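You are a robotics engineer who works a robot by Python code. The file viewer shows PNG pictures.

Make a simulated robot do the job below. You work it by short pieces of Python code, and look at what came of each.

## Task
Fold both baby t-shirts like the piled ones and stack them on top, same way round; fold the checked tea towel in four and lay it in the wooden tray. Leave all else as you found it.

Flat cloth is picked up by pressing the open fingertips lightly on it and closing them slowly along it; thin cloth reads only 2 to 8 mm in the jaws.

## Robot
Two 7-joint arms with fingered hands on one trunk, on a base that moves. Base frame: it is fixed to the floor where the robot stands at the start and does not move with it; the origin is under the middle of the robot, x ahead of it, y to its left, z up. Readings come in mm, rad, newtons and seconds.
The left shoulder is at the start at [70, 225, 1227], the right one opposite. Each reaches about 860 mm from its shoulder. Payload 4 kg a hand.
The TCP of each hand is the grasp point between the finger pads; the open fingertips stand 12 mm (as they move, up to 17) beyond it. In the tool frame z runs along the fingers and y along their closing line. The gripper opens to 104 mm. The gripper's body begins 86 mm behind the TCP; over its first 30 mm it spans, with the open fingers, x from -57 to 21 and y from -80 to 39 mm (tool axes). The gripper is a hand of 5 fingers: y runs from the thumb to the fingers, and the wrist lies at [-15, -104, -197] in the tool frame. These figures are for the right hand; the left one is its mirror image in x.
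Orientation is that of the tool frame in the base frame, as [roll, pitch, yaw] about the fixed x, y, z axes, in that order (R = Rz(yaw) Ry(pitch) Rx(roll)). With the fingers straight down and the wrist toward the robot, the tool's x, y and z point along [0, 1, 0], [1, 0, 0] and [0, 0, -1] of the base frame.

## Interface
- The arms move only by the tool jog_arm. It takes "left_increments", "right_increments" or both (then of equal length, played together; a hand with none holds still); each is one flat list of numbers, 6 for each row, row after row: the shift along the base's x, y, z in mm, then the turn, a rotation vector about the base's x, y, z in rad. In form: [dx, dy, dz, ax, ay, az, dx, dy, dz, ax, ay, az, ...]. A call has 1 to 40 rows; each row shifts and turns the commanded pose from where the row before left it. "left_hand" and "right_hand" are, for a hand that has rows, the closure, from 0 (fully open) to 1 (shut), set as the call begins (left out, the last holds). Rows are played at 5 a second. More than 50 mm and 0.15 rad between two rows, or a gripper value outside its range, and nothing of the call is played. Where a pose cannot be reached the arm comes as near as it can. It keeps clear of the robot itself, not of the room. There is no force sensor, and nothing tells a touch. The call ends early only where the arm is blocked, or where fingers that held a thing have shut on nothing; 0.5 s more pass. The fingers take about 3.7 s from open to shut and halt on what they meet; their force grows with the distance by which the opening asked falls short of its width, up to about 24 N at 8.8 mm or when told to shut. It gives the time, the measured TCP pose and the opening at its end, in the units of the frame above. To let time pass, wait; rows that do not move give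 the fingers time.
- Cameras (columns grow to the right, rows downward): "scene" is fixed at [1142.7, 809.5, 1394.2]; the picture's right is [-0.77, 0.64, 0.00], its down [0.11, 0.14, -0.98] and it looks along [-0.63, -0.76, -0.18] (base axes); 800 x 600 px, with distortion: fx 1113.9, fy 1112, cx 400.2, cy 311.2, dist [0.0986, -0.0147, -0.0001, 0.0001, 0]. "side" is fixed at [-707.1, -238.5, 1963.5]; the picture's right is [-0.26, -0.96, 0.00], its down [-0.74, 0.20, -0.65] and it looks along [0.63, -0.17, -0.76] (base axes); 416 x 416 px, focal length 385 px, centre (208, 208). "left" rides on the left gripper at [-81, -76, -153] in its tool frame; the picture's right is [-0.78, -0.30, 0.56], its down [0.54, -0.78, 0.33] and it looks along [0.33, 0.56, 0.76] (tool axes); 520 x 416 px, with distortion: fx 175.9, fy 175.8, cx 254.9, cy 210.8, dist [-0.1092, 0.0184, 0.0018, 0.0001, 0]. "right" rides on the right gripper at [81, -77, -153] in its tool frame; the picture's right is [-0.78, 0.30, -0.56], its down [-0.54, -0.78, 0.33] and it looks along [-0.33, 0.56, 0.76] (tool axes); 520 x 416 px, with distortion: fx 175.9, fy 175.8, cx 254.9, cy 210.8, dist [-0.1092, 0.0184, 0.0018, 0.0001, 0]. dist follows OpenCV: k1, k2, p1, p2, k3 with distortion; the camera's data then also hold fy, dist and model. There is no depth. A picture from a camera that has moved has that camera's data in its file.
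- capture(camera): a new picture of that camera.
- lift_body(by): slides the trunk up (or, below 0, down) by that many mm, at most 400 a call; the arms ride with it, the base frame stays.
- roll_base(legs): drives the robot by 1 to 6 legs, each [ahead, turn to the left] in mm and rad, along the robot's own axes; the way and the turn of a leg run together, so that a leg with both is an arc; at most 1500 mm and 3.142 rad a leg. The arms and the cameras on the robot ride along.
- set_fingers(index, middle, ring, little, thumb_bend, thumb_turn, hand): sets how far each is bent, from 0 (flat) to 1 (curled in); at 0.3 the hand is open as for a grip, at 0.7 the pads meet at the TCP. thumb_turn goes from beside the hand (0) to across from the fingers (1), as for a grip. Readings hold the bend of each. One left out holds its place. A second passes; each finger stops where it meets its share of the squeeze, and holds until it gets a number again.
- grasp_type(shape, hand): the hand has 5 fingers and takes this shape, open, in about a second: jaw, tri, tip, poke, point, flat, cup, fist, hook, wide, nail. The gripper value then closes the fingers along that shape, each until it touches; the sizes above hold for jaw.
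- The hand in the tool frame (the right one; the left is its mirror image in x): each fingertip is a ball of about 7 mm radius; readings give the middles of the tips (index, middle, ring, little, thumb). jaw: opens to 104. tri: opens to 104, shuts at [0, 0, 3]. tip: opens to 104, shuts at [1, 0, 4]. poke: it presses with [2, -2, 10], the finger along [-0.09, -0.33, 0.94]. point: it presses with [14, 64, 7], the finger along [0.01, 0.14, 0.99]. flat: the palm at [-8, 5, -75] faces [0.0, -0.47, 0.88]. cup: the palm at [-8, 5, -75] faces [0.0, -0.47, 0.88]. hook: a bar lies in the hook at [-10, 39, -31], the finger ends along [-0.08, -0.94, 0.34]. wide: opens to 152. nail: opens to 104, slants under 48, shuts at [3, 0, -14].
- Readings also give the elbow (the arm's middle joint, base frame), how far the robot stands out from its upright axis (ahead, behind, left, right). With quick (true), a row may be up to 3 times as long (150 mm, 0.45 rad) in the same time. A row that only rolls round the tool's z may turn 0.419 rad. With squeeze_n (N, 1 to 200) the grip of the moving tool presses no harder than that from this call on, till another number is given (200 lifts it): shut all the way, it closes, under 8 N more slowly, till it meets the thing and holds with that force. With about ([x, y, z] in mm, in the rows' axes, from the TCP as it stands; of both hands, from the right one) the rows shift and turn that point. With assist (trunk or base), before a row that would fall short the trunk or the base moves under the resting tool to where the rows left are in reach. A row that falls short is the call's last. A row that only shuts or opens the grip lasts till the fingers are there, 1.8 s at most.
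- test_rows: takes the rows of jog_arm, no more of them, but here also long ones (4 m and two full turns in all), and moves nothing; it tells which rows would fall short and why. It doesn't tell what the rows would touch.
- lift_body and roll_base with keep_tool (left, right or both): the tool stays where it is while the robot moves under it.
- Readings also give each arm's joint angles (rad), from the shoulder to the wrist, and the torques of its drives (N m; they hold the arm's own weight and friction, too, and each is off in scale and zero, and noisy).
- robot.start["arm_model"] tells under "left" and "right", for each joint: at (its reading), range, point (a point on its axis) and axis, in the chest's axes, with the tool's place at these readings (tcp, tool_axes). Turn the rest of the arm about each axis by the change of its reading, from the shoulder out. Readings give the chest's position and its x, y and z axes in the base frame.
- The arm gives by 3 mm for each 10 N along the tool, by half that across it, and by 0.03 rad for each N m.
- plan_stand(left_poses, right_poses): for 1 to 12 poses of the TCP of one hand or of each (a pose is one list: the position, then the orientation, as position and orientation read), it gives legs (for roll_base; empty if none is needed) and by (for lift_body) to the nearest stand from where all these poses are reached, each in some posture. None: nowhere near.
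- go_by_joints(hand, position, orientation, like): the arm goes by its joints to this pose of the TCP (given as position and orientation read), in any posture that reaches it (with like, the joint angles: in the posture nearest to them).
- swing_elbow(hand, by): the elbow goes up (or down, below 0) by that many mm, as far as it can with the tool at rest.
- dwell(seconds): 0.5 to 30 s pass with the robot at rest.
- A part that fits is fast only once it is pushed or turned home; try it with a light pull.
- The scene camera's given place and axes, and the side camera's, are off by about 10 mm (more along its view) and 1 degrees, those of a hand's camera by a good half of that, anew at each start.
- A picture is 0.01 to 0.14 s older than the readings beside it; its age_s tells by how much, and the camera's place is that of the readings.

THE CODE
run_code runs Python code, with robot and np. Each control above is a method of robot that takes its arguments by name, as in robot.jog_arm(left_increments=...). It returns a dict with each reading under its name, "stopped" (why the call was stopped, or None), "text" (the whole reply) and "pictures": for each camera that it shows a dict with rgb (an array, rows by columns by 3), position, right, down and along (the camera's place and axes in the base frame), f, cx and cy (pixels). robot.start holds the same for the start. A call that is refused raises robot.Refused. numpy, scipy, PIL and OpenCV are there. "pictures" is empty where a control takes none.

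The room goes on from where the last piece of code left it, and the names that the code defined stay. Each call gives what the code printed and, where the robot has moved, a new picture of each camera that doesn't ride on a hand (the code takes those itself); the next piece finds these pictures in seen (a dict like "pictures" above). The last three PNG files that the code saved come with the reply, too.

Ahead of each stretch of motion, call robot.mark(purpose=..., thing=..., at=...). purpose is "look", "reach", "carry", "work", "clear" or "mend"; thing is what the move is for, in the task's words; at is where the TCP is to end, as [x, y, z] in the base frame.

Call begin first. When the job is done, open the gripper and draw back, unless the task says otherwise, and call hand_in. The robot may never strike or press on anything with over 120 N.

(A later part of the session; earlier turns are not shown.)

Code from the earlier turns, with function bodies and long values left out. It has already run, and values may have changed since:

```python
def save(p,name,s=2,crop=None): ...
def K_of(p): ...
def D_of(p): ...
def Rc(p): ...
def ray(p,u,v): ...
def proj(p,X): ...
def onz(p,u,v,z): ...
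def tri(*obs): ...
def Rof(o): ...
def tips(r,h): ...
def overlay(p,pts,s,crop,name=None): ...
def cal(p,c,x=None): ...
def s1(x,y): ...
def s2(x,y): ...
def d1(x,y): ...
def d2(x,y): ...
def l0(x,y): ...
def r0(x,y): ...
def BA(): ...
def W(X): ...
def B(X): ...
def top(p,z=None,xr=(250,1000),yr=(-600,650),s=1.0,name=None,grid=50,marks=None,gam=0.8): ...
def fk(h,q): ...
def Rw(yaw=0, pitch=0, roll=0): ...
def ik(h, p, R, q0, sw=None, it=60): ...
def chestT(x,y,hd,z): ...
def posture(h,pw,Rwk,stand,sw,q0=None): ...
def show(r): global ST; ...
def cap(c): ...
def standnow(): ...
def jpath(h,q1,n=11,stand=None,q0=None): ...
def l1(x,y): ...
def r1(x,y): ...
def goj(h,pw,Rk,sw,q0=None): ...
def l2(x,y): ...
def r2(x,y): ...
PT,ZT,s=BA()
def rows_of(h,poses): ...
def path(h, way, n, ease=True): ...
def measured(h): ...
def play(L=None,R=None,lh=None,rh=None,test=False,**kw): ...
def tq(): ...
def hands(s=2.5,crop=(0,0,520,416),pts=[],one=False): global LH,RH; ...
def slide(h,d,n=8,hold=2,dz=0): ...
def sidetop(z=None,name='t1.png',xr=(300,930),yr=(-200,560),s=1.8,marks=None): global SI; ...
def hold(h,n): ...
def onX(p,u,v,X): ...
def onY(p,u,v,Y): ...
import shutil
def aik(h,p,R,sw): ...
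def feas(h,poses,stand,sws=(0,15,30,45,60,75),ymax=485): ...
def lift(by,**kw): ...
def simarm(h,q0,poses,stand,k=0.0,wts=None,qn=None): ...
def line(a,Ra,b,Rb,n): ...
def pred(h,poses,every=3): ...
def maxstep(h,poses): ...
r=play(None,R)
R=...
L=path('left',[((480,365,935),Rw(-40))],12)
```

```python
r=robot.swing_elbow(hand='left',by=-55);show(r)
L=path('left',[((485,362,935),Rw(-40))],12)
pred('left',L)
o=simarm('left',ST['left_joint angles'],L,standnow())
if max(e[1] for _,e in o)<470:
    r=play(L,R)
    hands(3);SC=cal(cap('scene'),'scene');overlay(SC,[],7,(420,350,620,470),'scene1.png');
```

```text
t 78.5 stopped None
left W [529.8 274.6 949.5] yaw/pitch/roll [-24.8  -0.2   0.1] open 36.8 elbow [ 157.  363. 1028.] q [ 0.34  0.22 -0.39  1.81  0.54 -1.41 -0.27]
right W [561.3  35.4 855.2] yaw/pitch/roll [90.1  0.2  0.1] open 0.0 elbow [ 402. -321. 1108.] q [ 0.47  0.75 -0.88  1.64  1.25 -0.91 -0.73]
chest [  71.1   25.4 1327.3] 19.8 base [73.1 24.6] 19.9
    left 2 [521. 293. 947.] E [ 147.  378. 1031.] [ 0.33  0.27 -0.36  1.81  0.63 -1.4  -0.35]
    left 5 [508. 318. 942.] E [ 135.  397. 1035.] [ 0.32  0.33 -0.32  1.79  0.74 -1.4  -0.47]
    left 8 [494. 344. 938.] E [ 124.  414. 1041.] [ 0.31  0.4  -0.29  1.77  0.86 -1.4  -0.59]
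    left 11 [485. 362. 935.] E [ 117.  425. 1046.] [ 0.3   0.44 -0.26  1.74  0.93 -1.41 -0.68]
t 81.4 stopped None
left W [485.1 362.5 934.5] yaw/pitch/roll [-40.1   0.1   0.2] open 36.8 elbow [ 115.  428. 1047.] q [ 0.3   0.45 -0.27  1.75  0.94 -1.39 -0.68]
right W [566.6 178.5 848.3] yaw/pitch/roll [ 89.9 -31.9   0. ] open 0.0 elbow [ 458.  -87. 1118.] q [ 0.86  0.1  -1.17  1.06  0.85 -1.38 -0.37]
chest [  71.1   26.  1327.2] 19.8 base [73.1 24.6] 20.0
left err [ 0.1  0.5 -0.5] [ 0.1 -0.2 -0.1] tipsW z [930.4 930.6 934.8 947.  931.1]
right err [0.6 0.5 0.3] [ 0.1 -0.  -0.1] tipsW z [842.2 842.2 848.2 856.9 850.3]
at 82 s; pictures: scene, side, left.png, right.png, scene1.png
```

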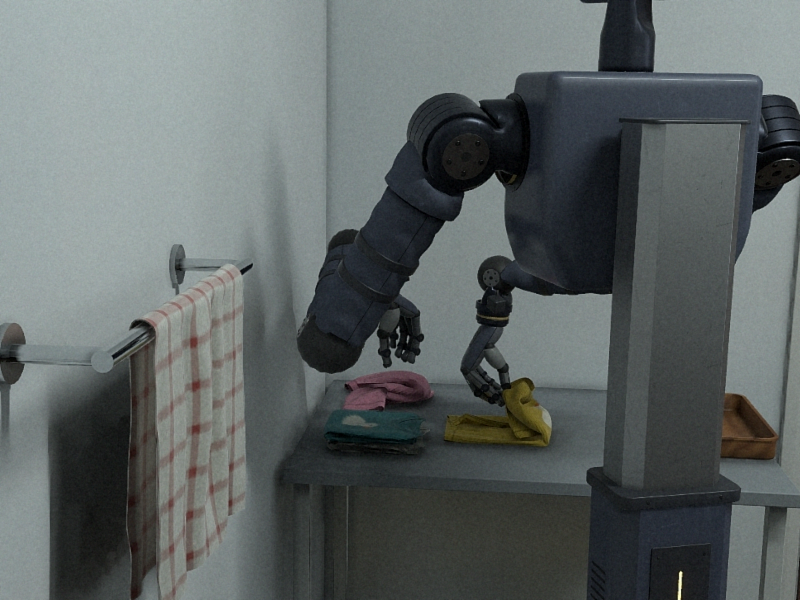

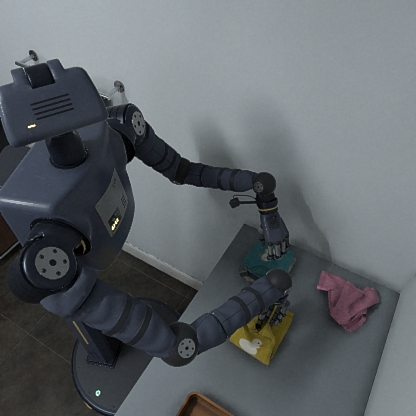

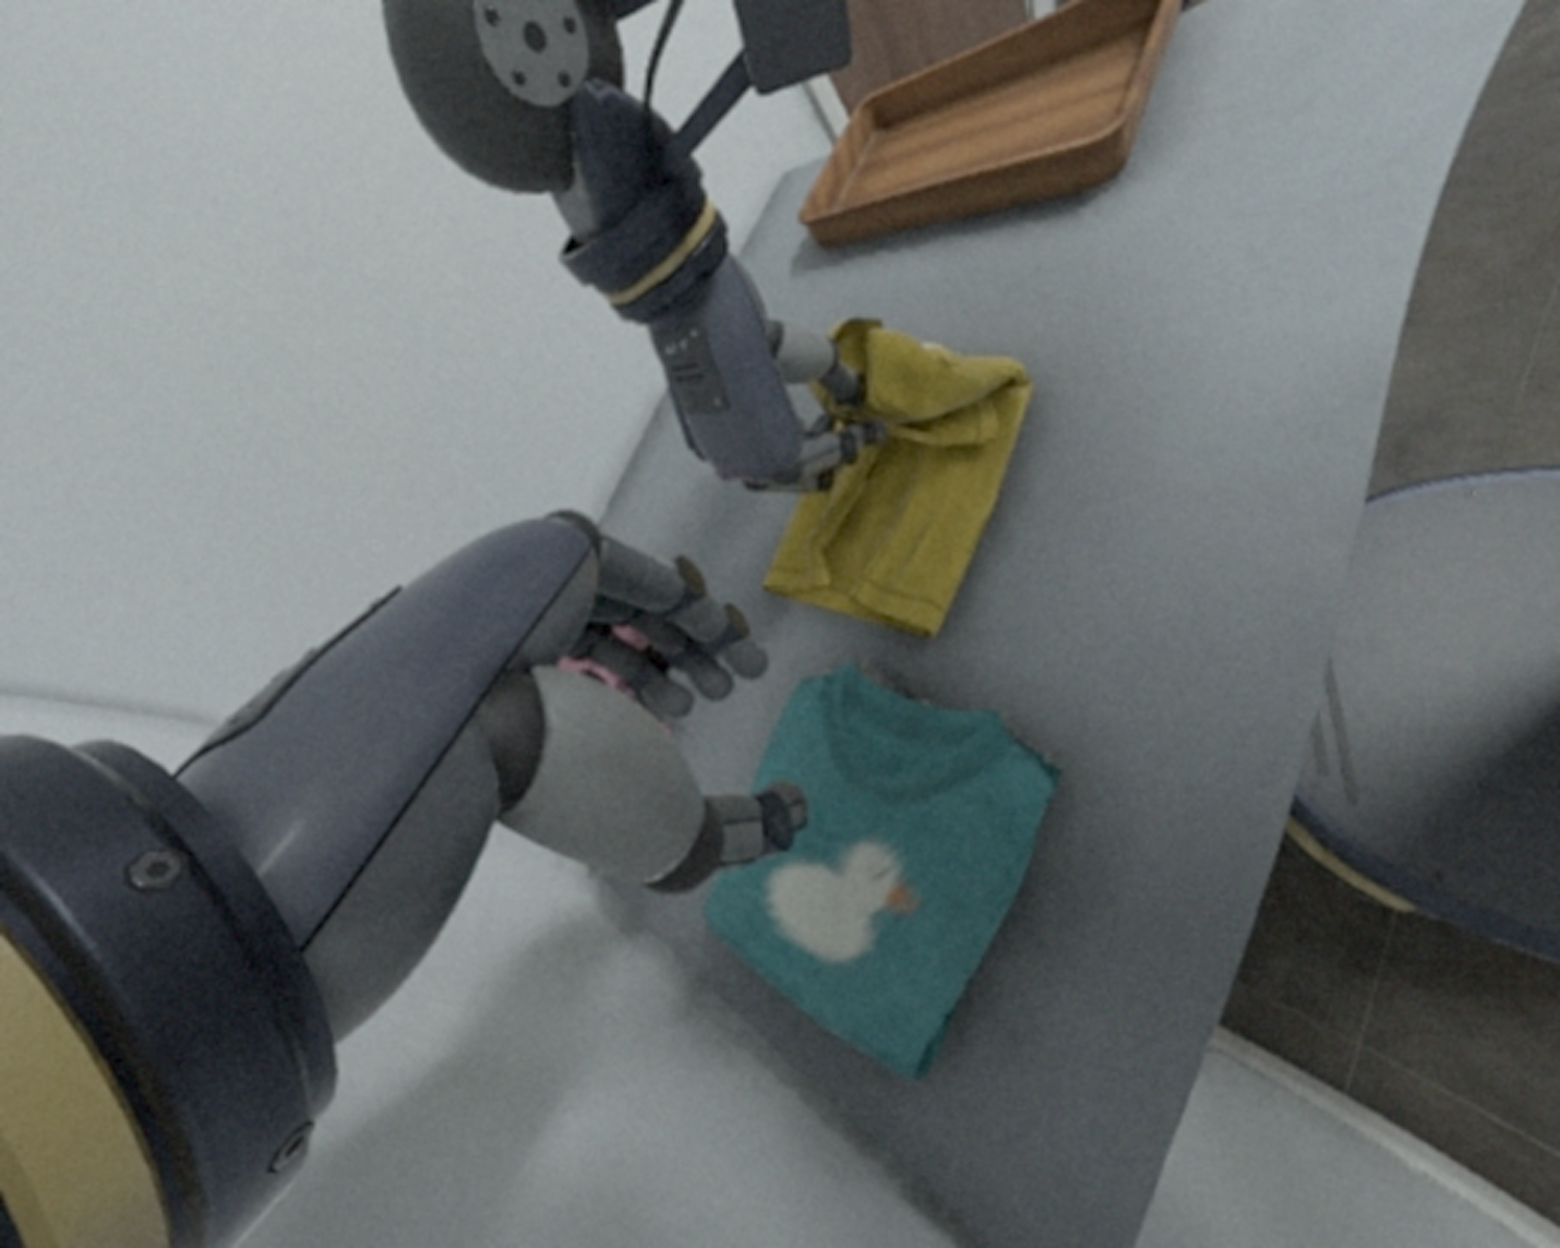

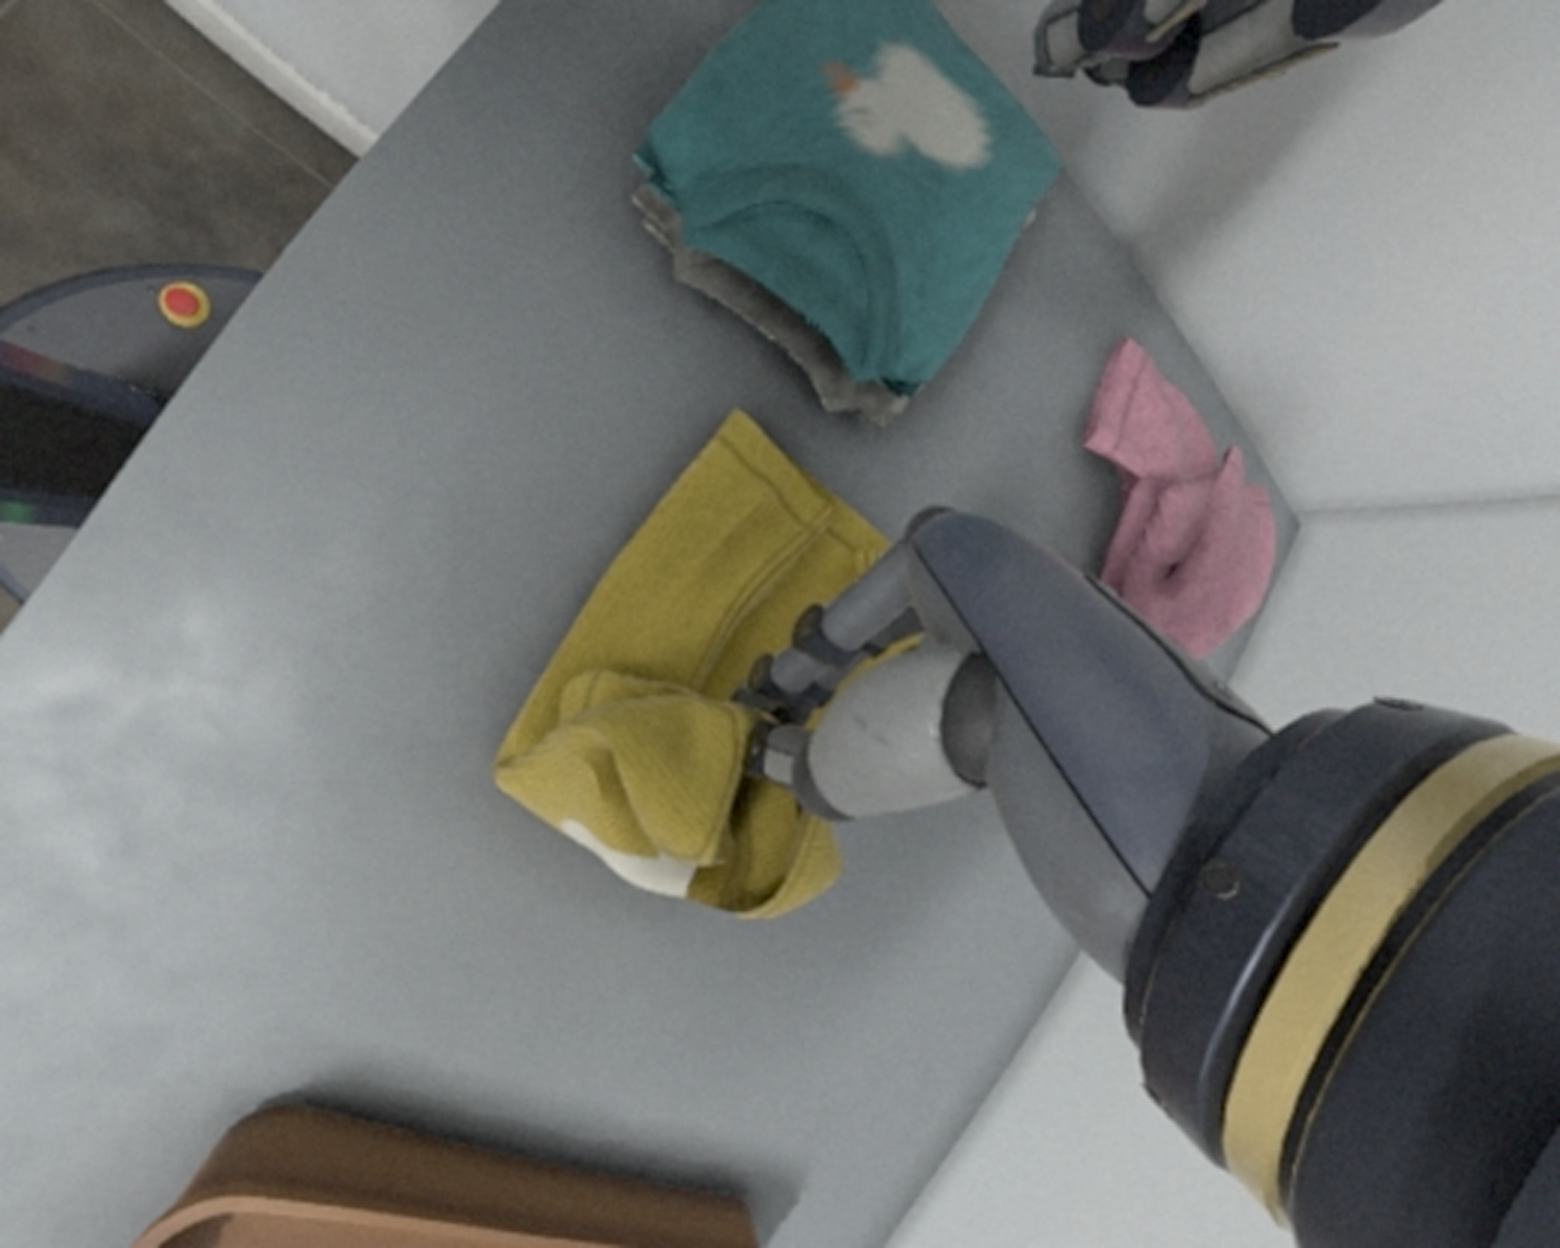

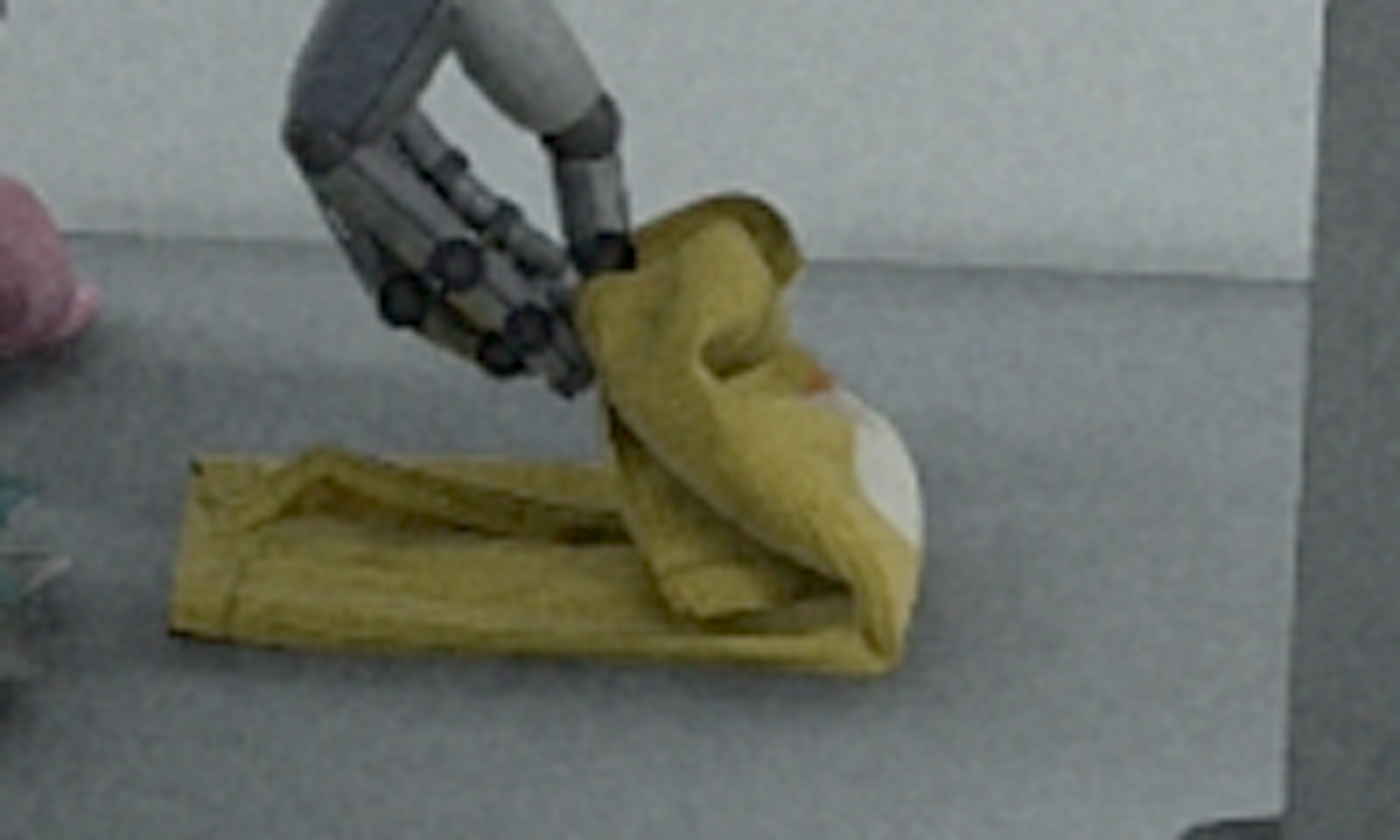

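```python
print(onX(SC,420+905/7-.5,350+660/7-.5,503),onX(SC,420+922/7-.5,350+520/7-.5,560),onX(SC,420+170/7-.5,350+630/7-.5,500))
R=path('right',[((567,194,834),Rw(90,-34),1),((567,203,818),Rw(90,-36),2)],5)
r=play(None,R)
SC=cal(cap('scene'),'scene');overlay(SC,[],7,(420,350,620,470),'scene0.png');
R=path('right',[((567,212,824),Rw(90,-30))],7)
r=play(None,R,None,.55)
hands(3);SC=cal(cap('scene'),'scene');overlay(SC,[],7,(420,350,620,470),'scene1.png');
```

```text
[503.   94.  787.3] [560.   87.6 807.1] [500.  278.6 788.2]
t 83.1 stopped None
left W [485.  362.2 934.7] yaw/pitch/roll [-40.    0.1   0.2] open 36.8 elbow [ 115.  428. 1048.] q [ 0.3   0.45 -0.27  1.75  0.94 -1.39 -0.67]
right W [567.4 203.7 818.4] yaw/pitch/roll [ 89.8 -35.7   0. ] open 0.0 elbow [ 446.  -29. 1135.] q [ 0.92 -0.08 -1.28  0.72  0.9  -1.28 -0.42]
chest [  71.1   25.8 1327.5] 19.8 base [73.1 24.6] 20.0
left err [ 0.   0.2 -0.3] [ 0.1 -0.2  0. ] tipsW z [930.6 930.8 935.  947.2 931.3]
right err [0.4 0.7 0.4] [ 0.3 -0.  -0.2] tipsW z [812.3 812.2 818.4 826.4 821.2]
t 84.7 stopped None
left W [485.3 362.2 934.3] yaw/pitch/roll [-40.    0.1   0.2] open 36.8 elbow [ 115.  428. 1047.] q [ 0.3   0.45 -0.27  1.74  0.94 -1.39 -0.67]
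right W [567.4 212.1 824.4] yaw/pitch/roll [ 90.  -30.2   0.1] open 47.7 elbow [ 462.  -49. 1141.] q [ 0.96 -0.   -1.38  0.83  1.04 -1.19 -0.38]
chest [  71.1   25.7 1327. ] 19.8 base [73.1 24.6] 20.0
left err [ 0.3  0.2 -0.7] [ 0.1 -0.2  0. ] tipsW z [930.2 930.4 934.6 946.8 930.9]
right err [0.4 0.1 0.4] [-0.2  0.1 -0. ] tipsW z [805.2 805.6 809.3 818.1 837.1]
at 85 s; pictures: scene, side, left.png, right.png, scene1.png
```

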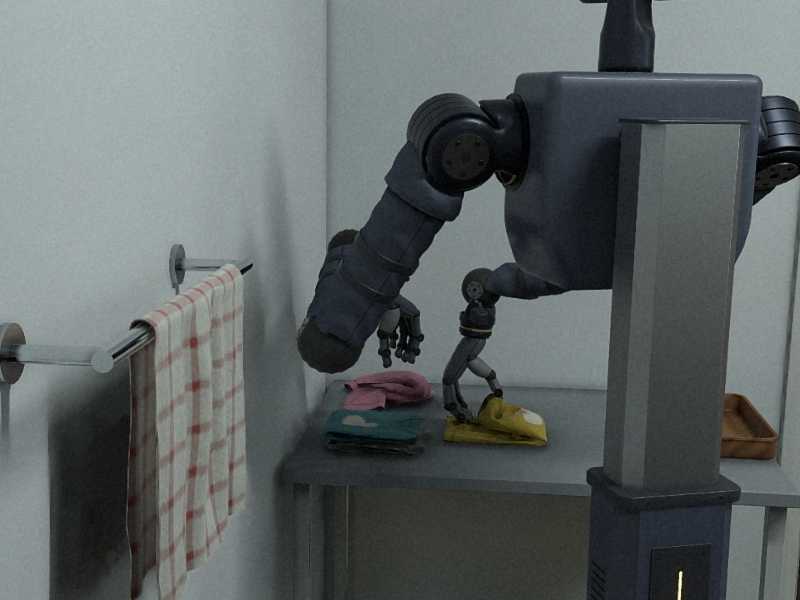

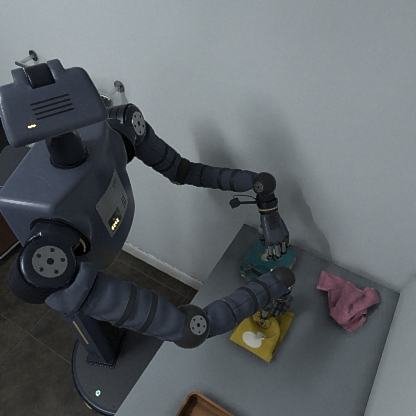

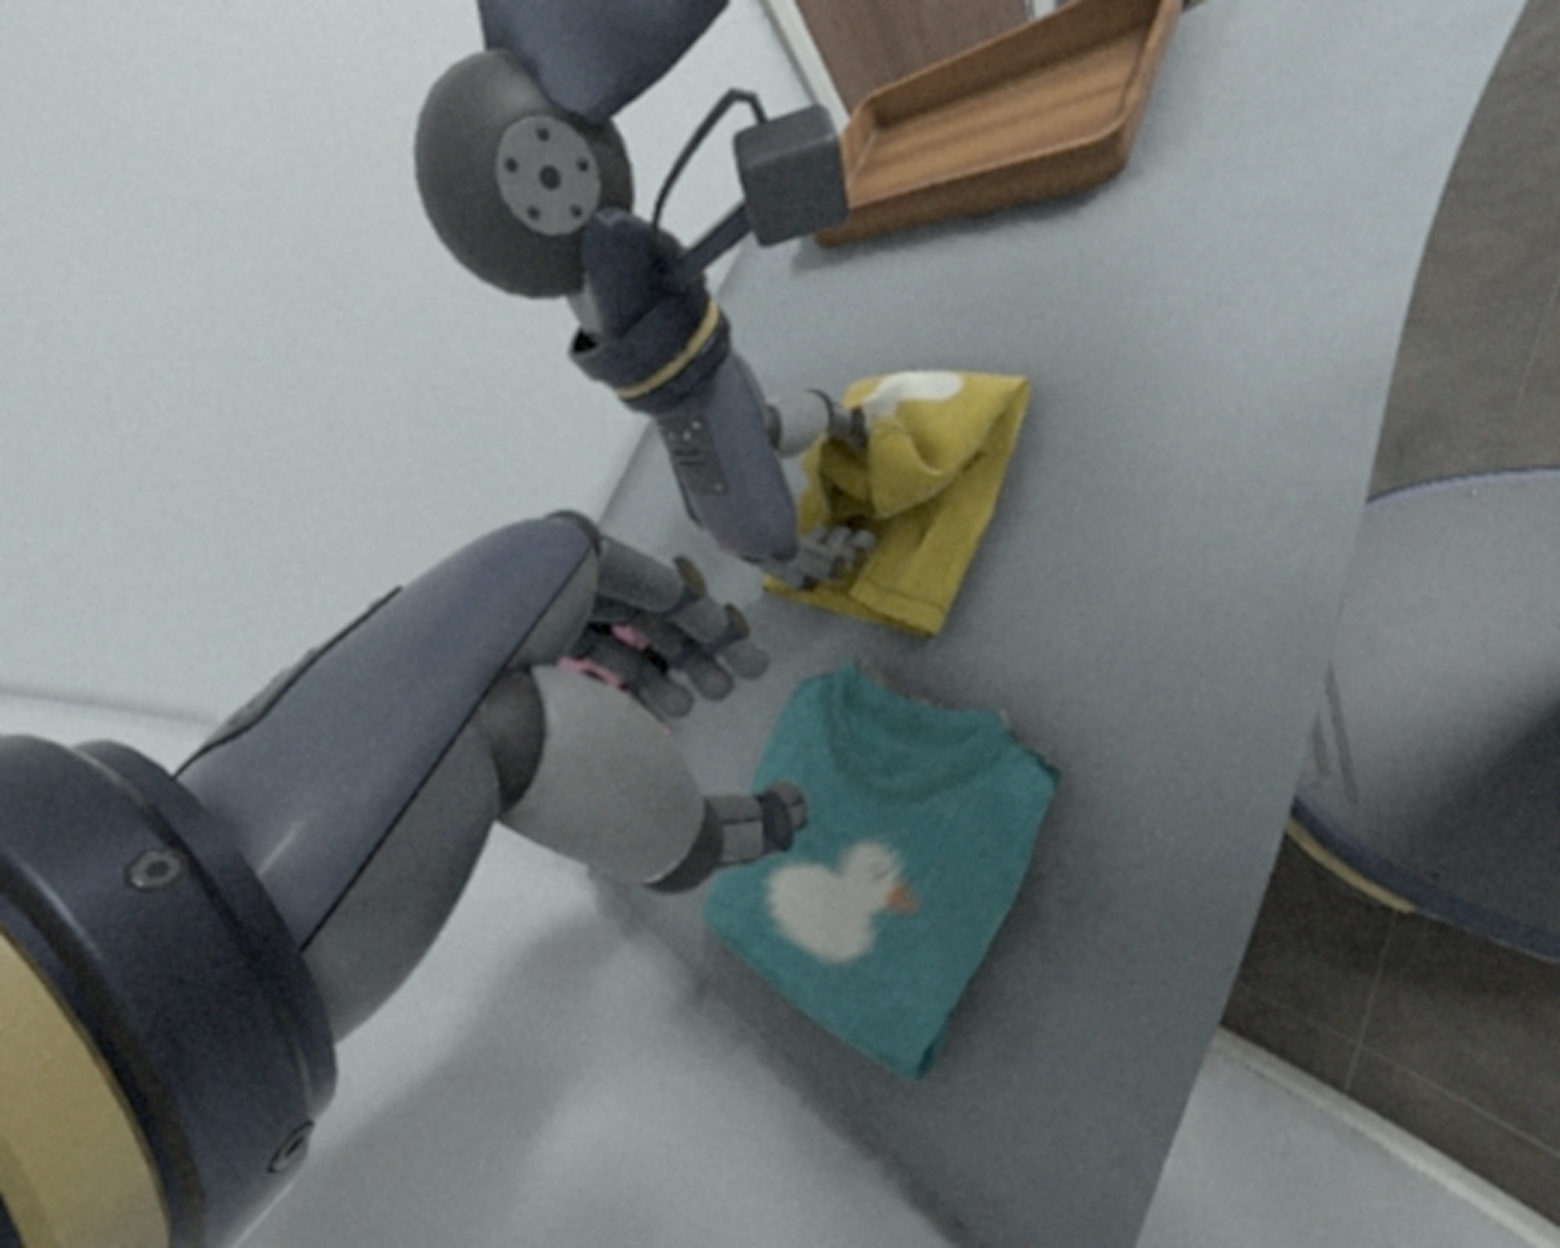

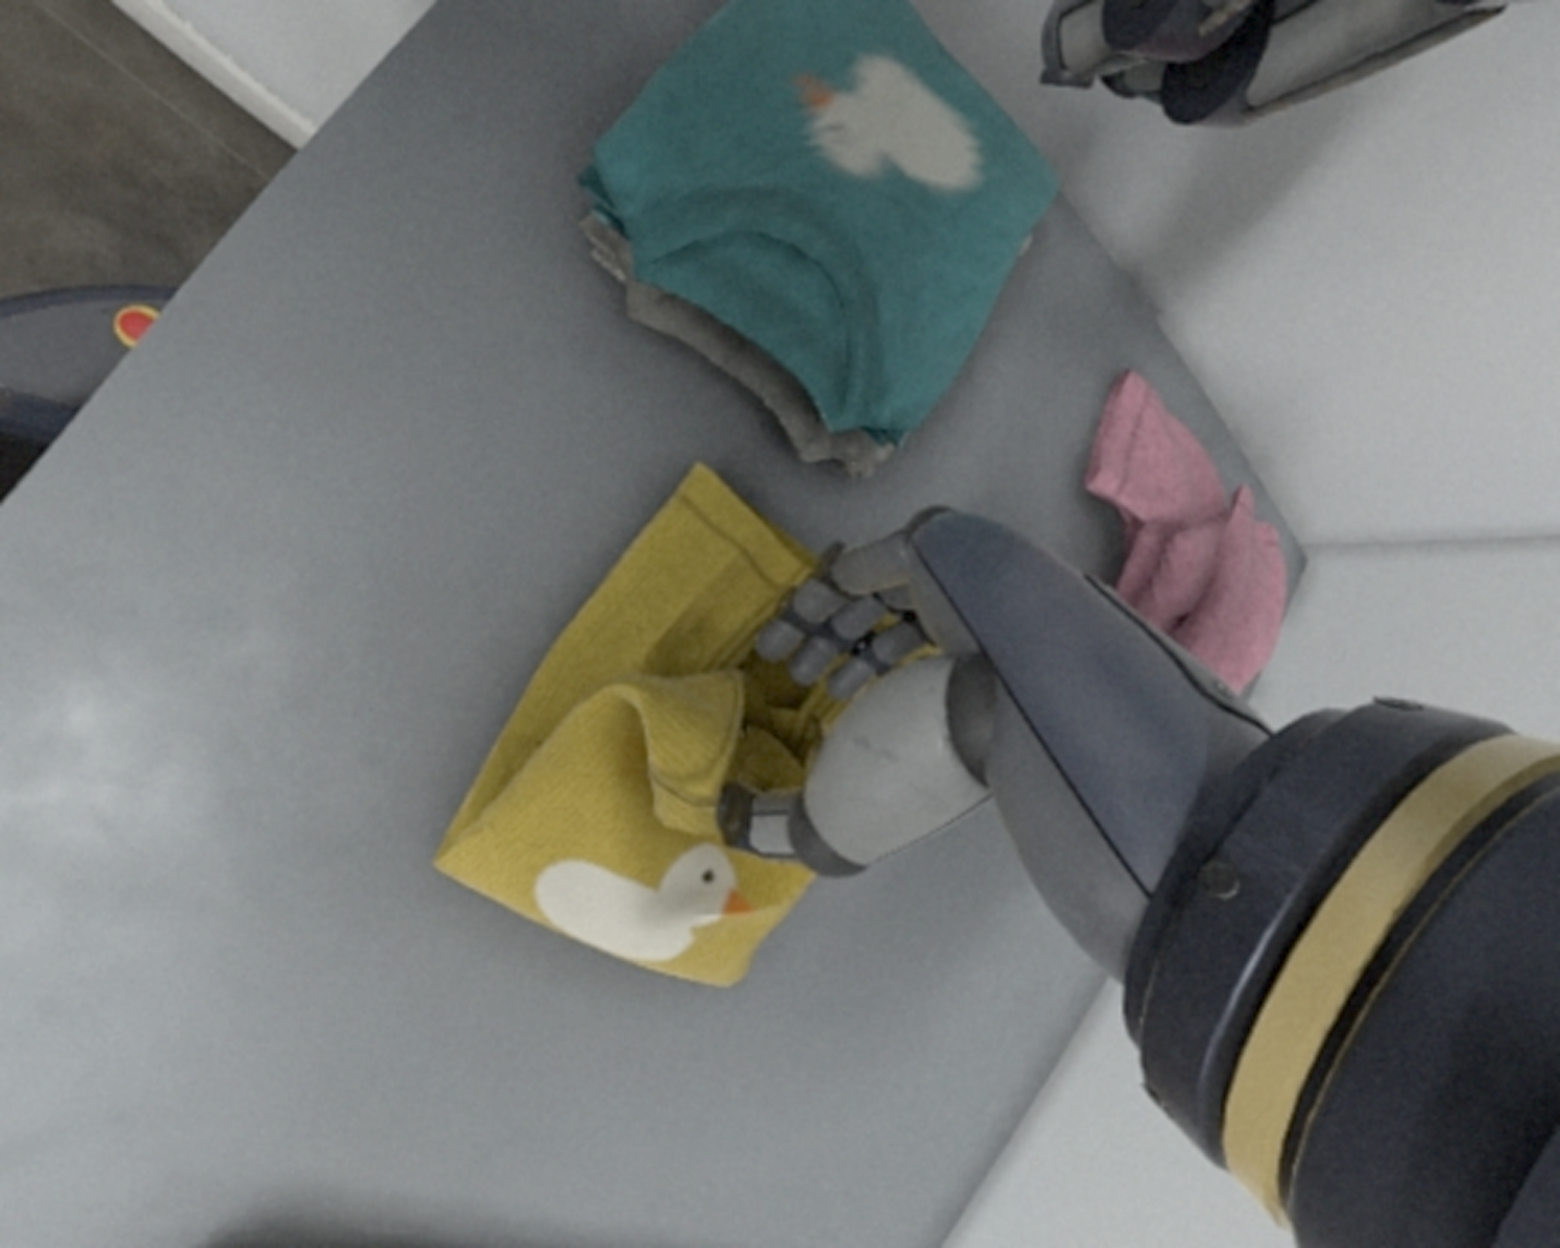

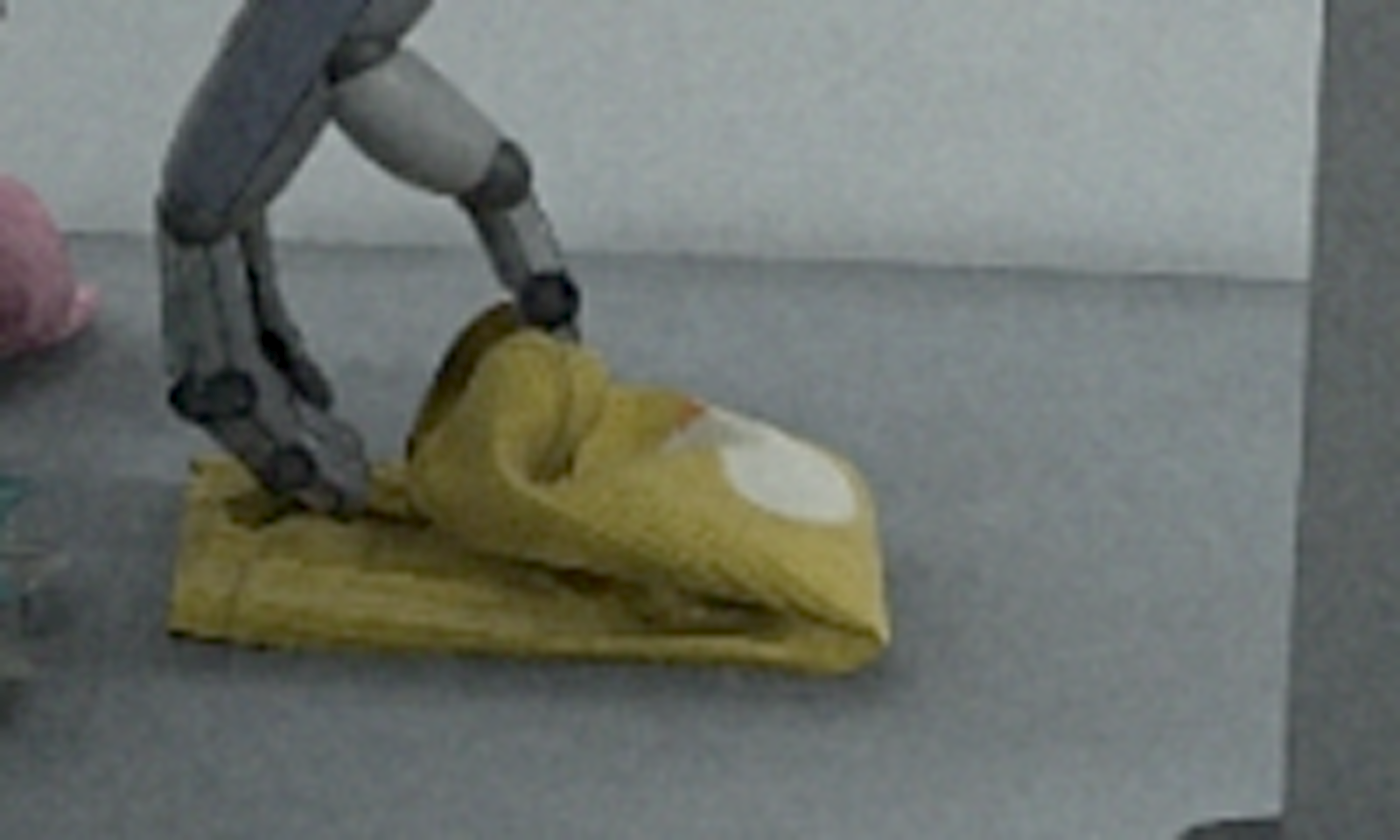

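```python
robot.mark(purpose='work',thing='yellow baby t-shirt',at=B([560,125,860]).tolist())
R=path('right',[((567,212,850),Rw(90,-24),1),((564,190,876),Rw(90,-15),2),((558,130,862),Rw(90,-10),3.5)],9)
r=play(None,R)
hands(3);SC=cal(cap('scene'),'scene');overlay(SC,[],7,(420,350,620,470),'scene1.png');
```

```text
t 86.9 stopped None
left W [485.3 362.  934.3] yaw/pitch/roll [-40.    0.1   0.2] open 36.8 elbow [ 115.  428. 1048.] q [ 0.3   0.45 -0.27  1.74  0.94 -1.39 -0.68]
right W [558.2 129.9 861.7] yaw/pitch/roll [90.1 -9.9  0. ] open 47.7 elbow [ 469. -226. 1128.] q [ 0.81  0.52 -1.25  1.51  1.09 -0.99 -0.36]
chest [  71.2   25.5 1327.6] 19.8 base [73.1 24.6] 19.9
left err [ 0.3  0.  -0.7] [ 0.1 -0.2  0. ] tipsW z [930.2 930.4 934.6 946.8 930.9]
right err [ 0.2 -0.1 -0.3] [0.1 0.  0.1] tipsW z [852.4 852.7 856.8 867.9 863.3]
at 87 s; pictures: scene, side, left.png, right.png, scene1.png
```

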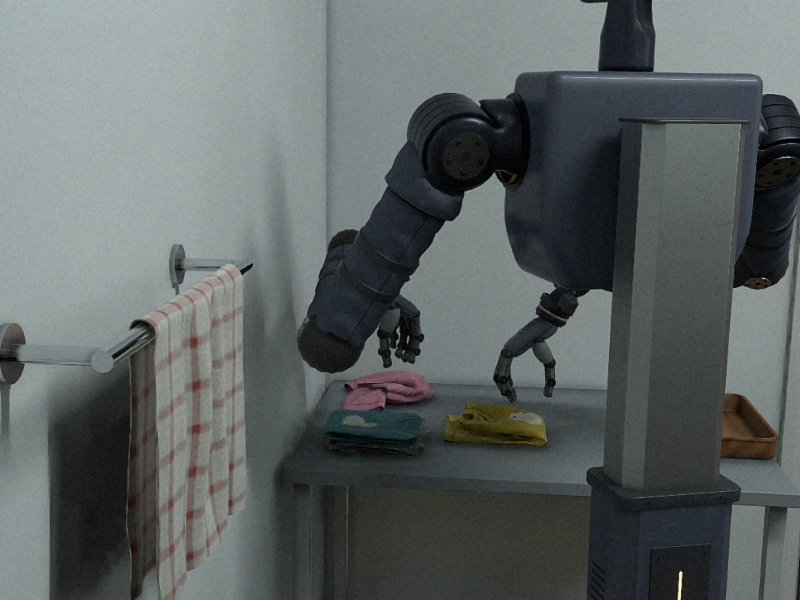

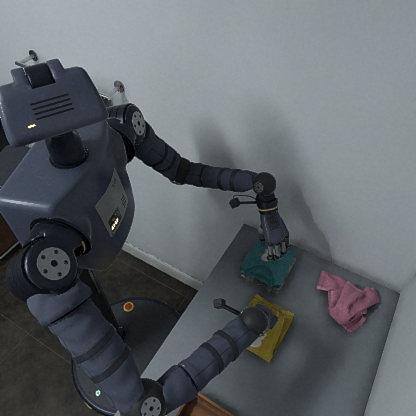

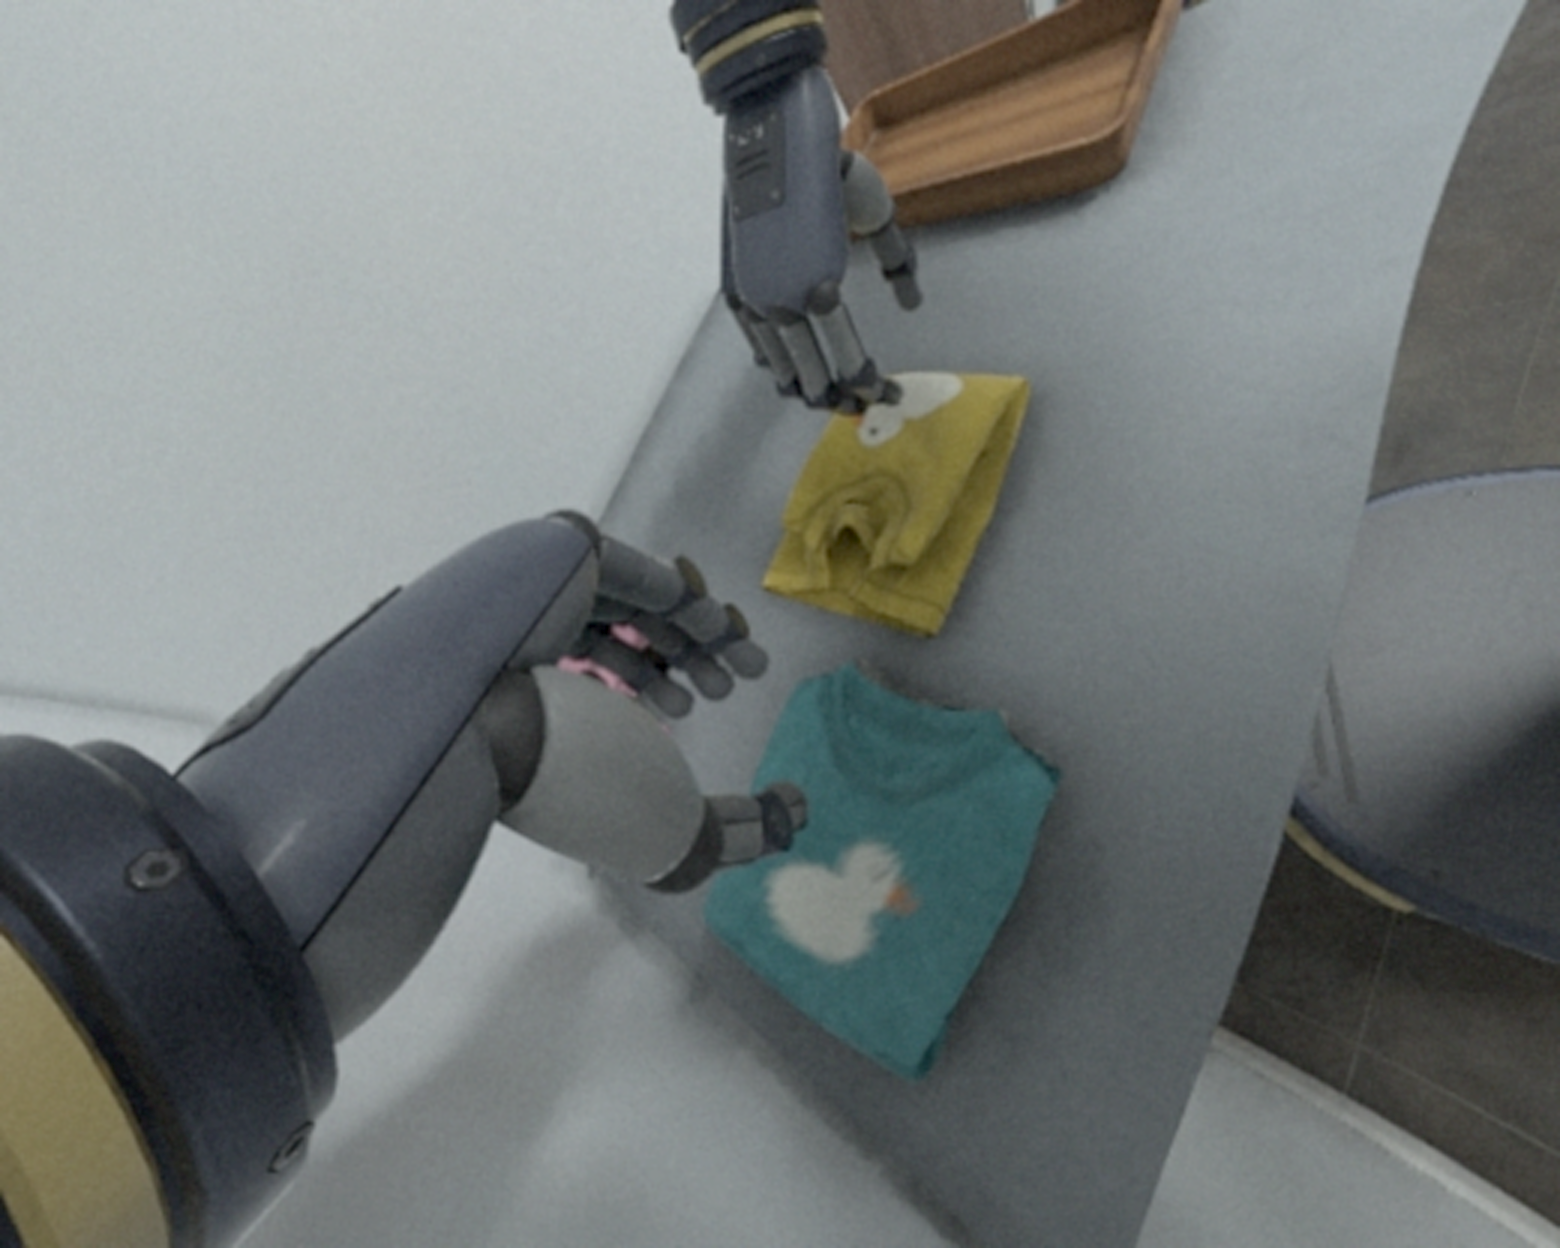

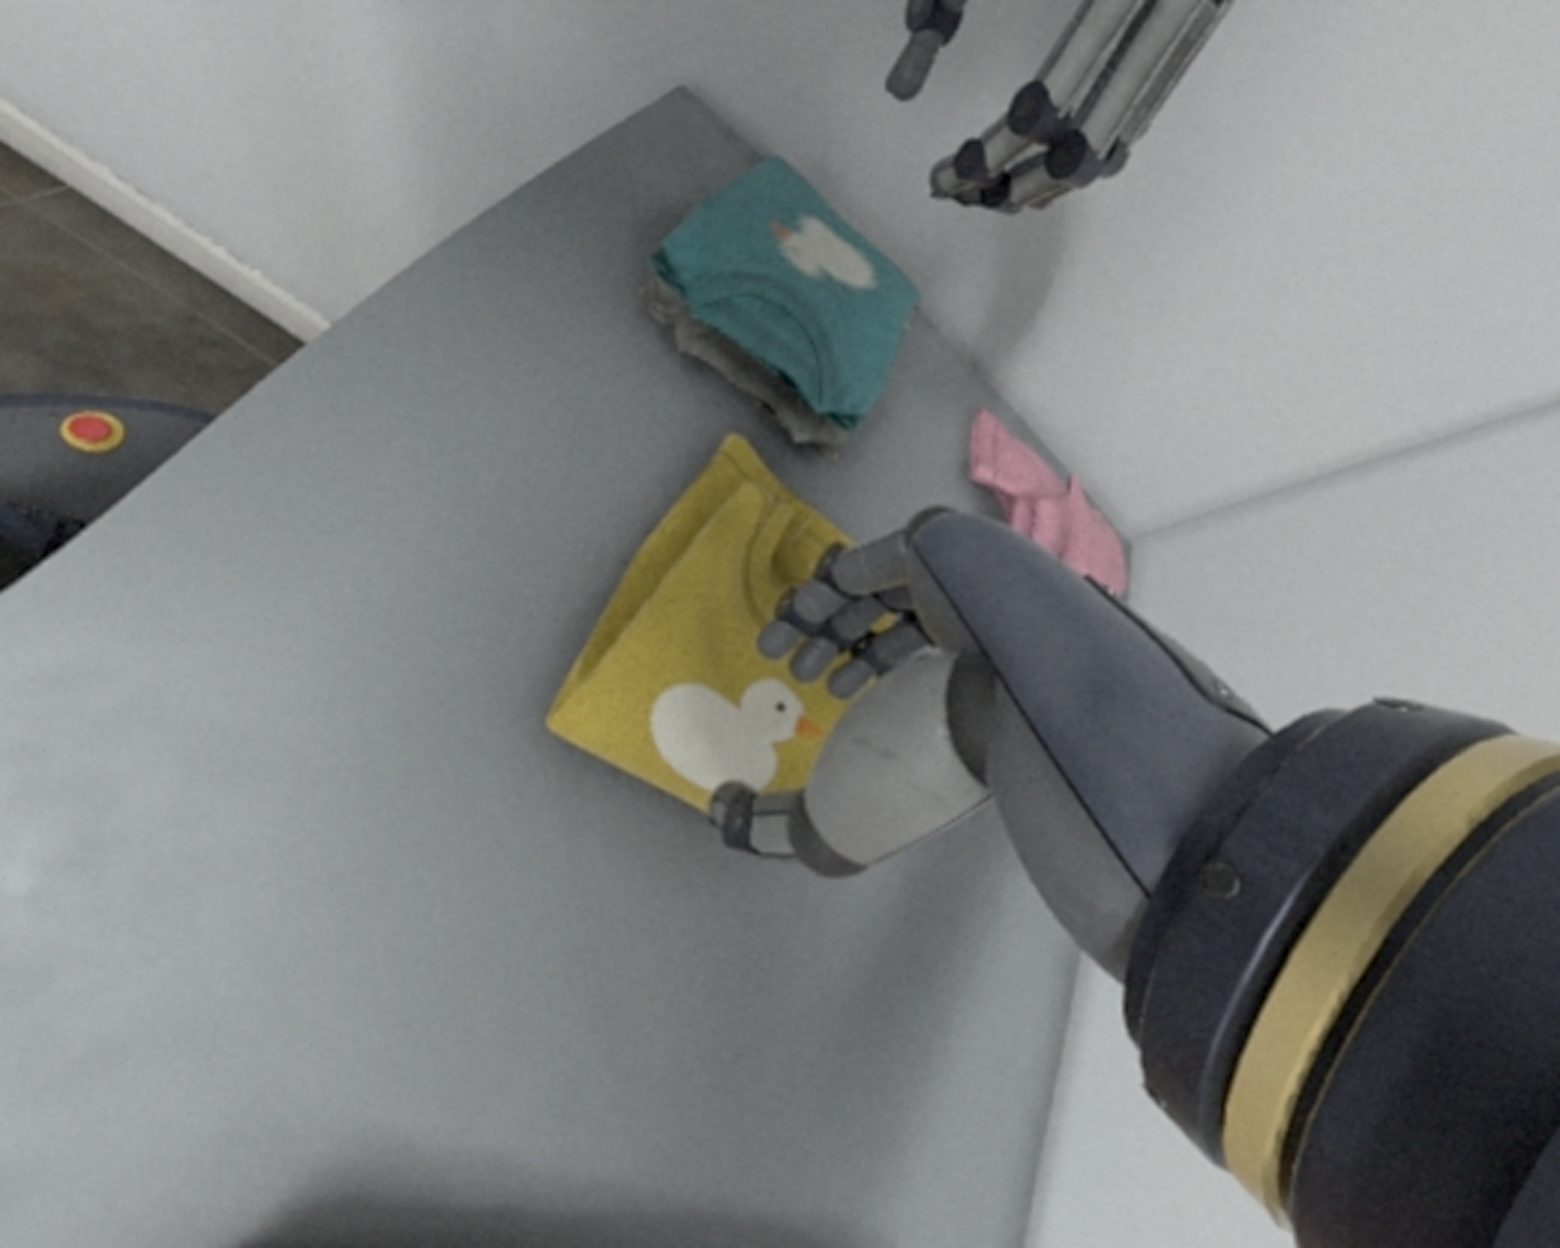

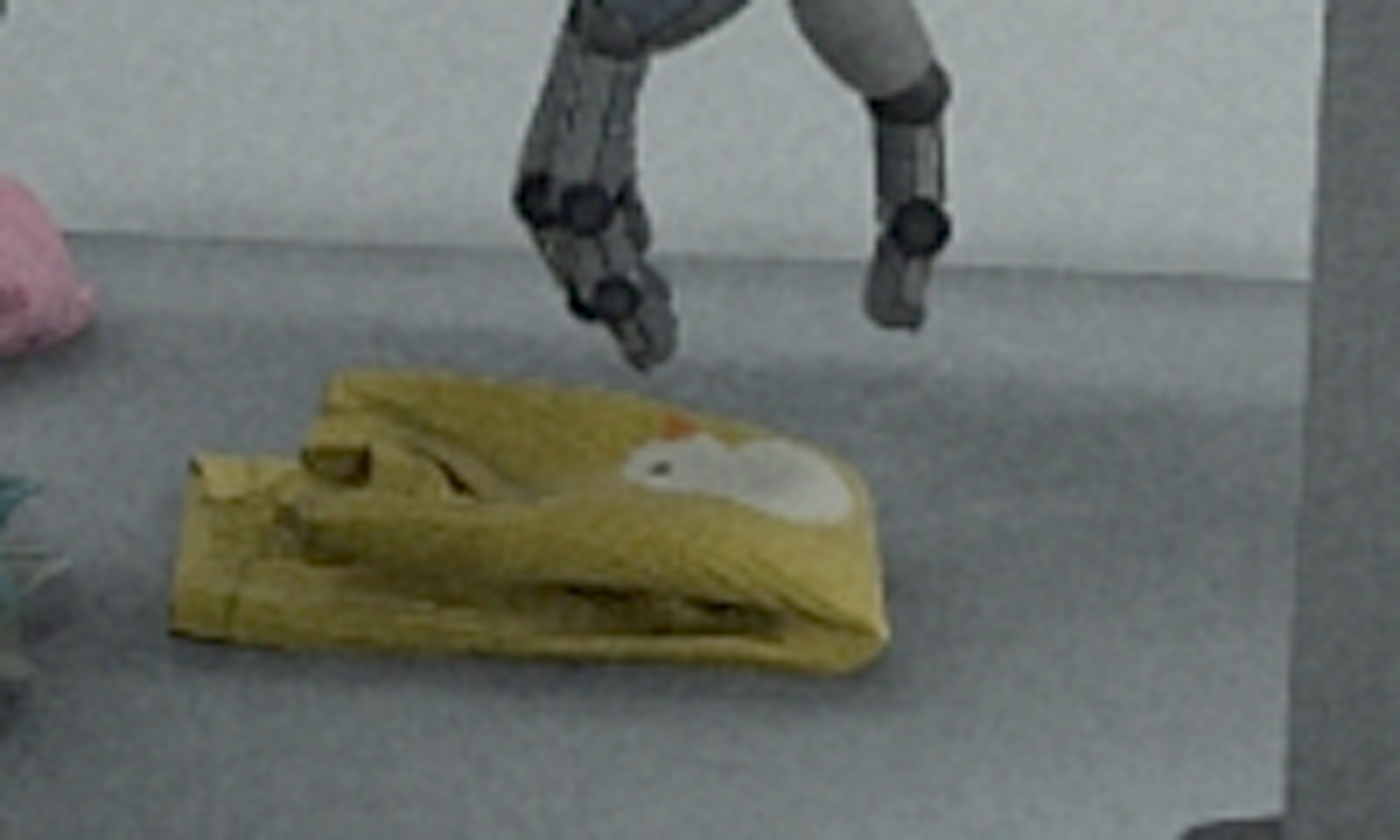

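```python
R=path('right',[((558,132,825),Rw(90,-10),2),((558,140,813),None,3.2),((558,175,812),None,6.5)],8,ease=False)
r=play(None,R);tq()
hands(3);SC=cal(cap('scene'),'scene');overlay(SC,[],7,(420,350,620,470),'scene1.png');
```

```text
t 88.9 stopped None
left W [485.3 362.5 934.3] yaw/pitch/roll [-40.    0.1   0.2] open 36.8 elbow [ 115.  428. 1048.] q [ 0.3   0.45 -0.27  1.74  0.94 -1.39 -0.68]
right W [558.7 175.4 812.3] yaw/pitch/roll [ 90.1 -10.    0.1] open 47.5 elbow [ 459. -171. 1107.] q [ 0.78  0.34 -1.27  1.25  1.07 -0.91 -0.43]
chest [  71.1   26.1 1327.6] 19.8 base [73.1 24.6] 20.0
left err [ 0.3  0.5 -0.7] [ 0.1 -0.2  0. ] tipsW z [930.2 930.4 934.6 946.8 930.9]
right err [0.7 0.4 0.3] [-0.   0.1  0.1] tipsW z [802.9 803.3 807.3 818.4 814. ]
tq [9.59, 3.32, 4.05, 6.64, 0.41, 0.83, -0.01] [14.79, -0.64, 5.59, 4.18, 0.16, 0.43, 0.0]
at 89 s; pictures: scene, side, left.png, right.png, scene1.png
```

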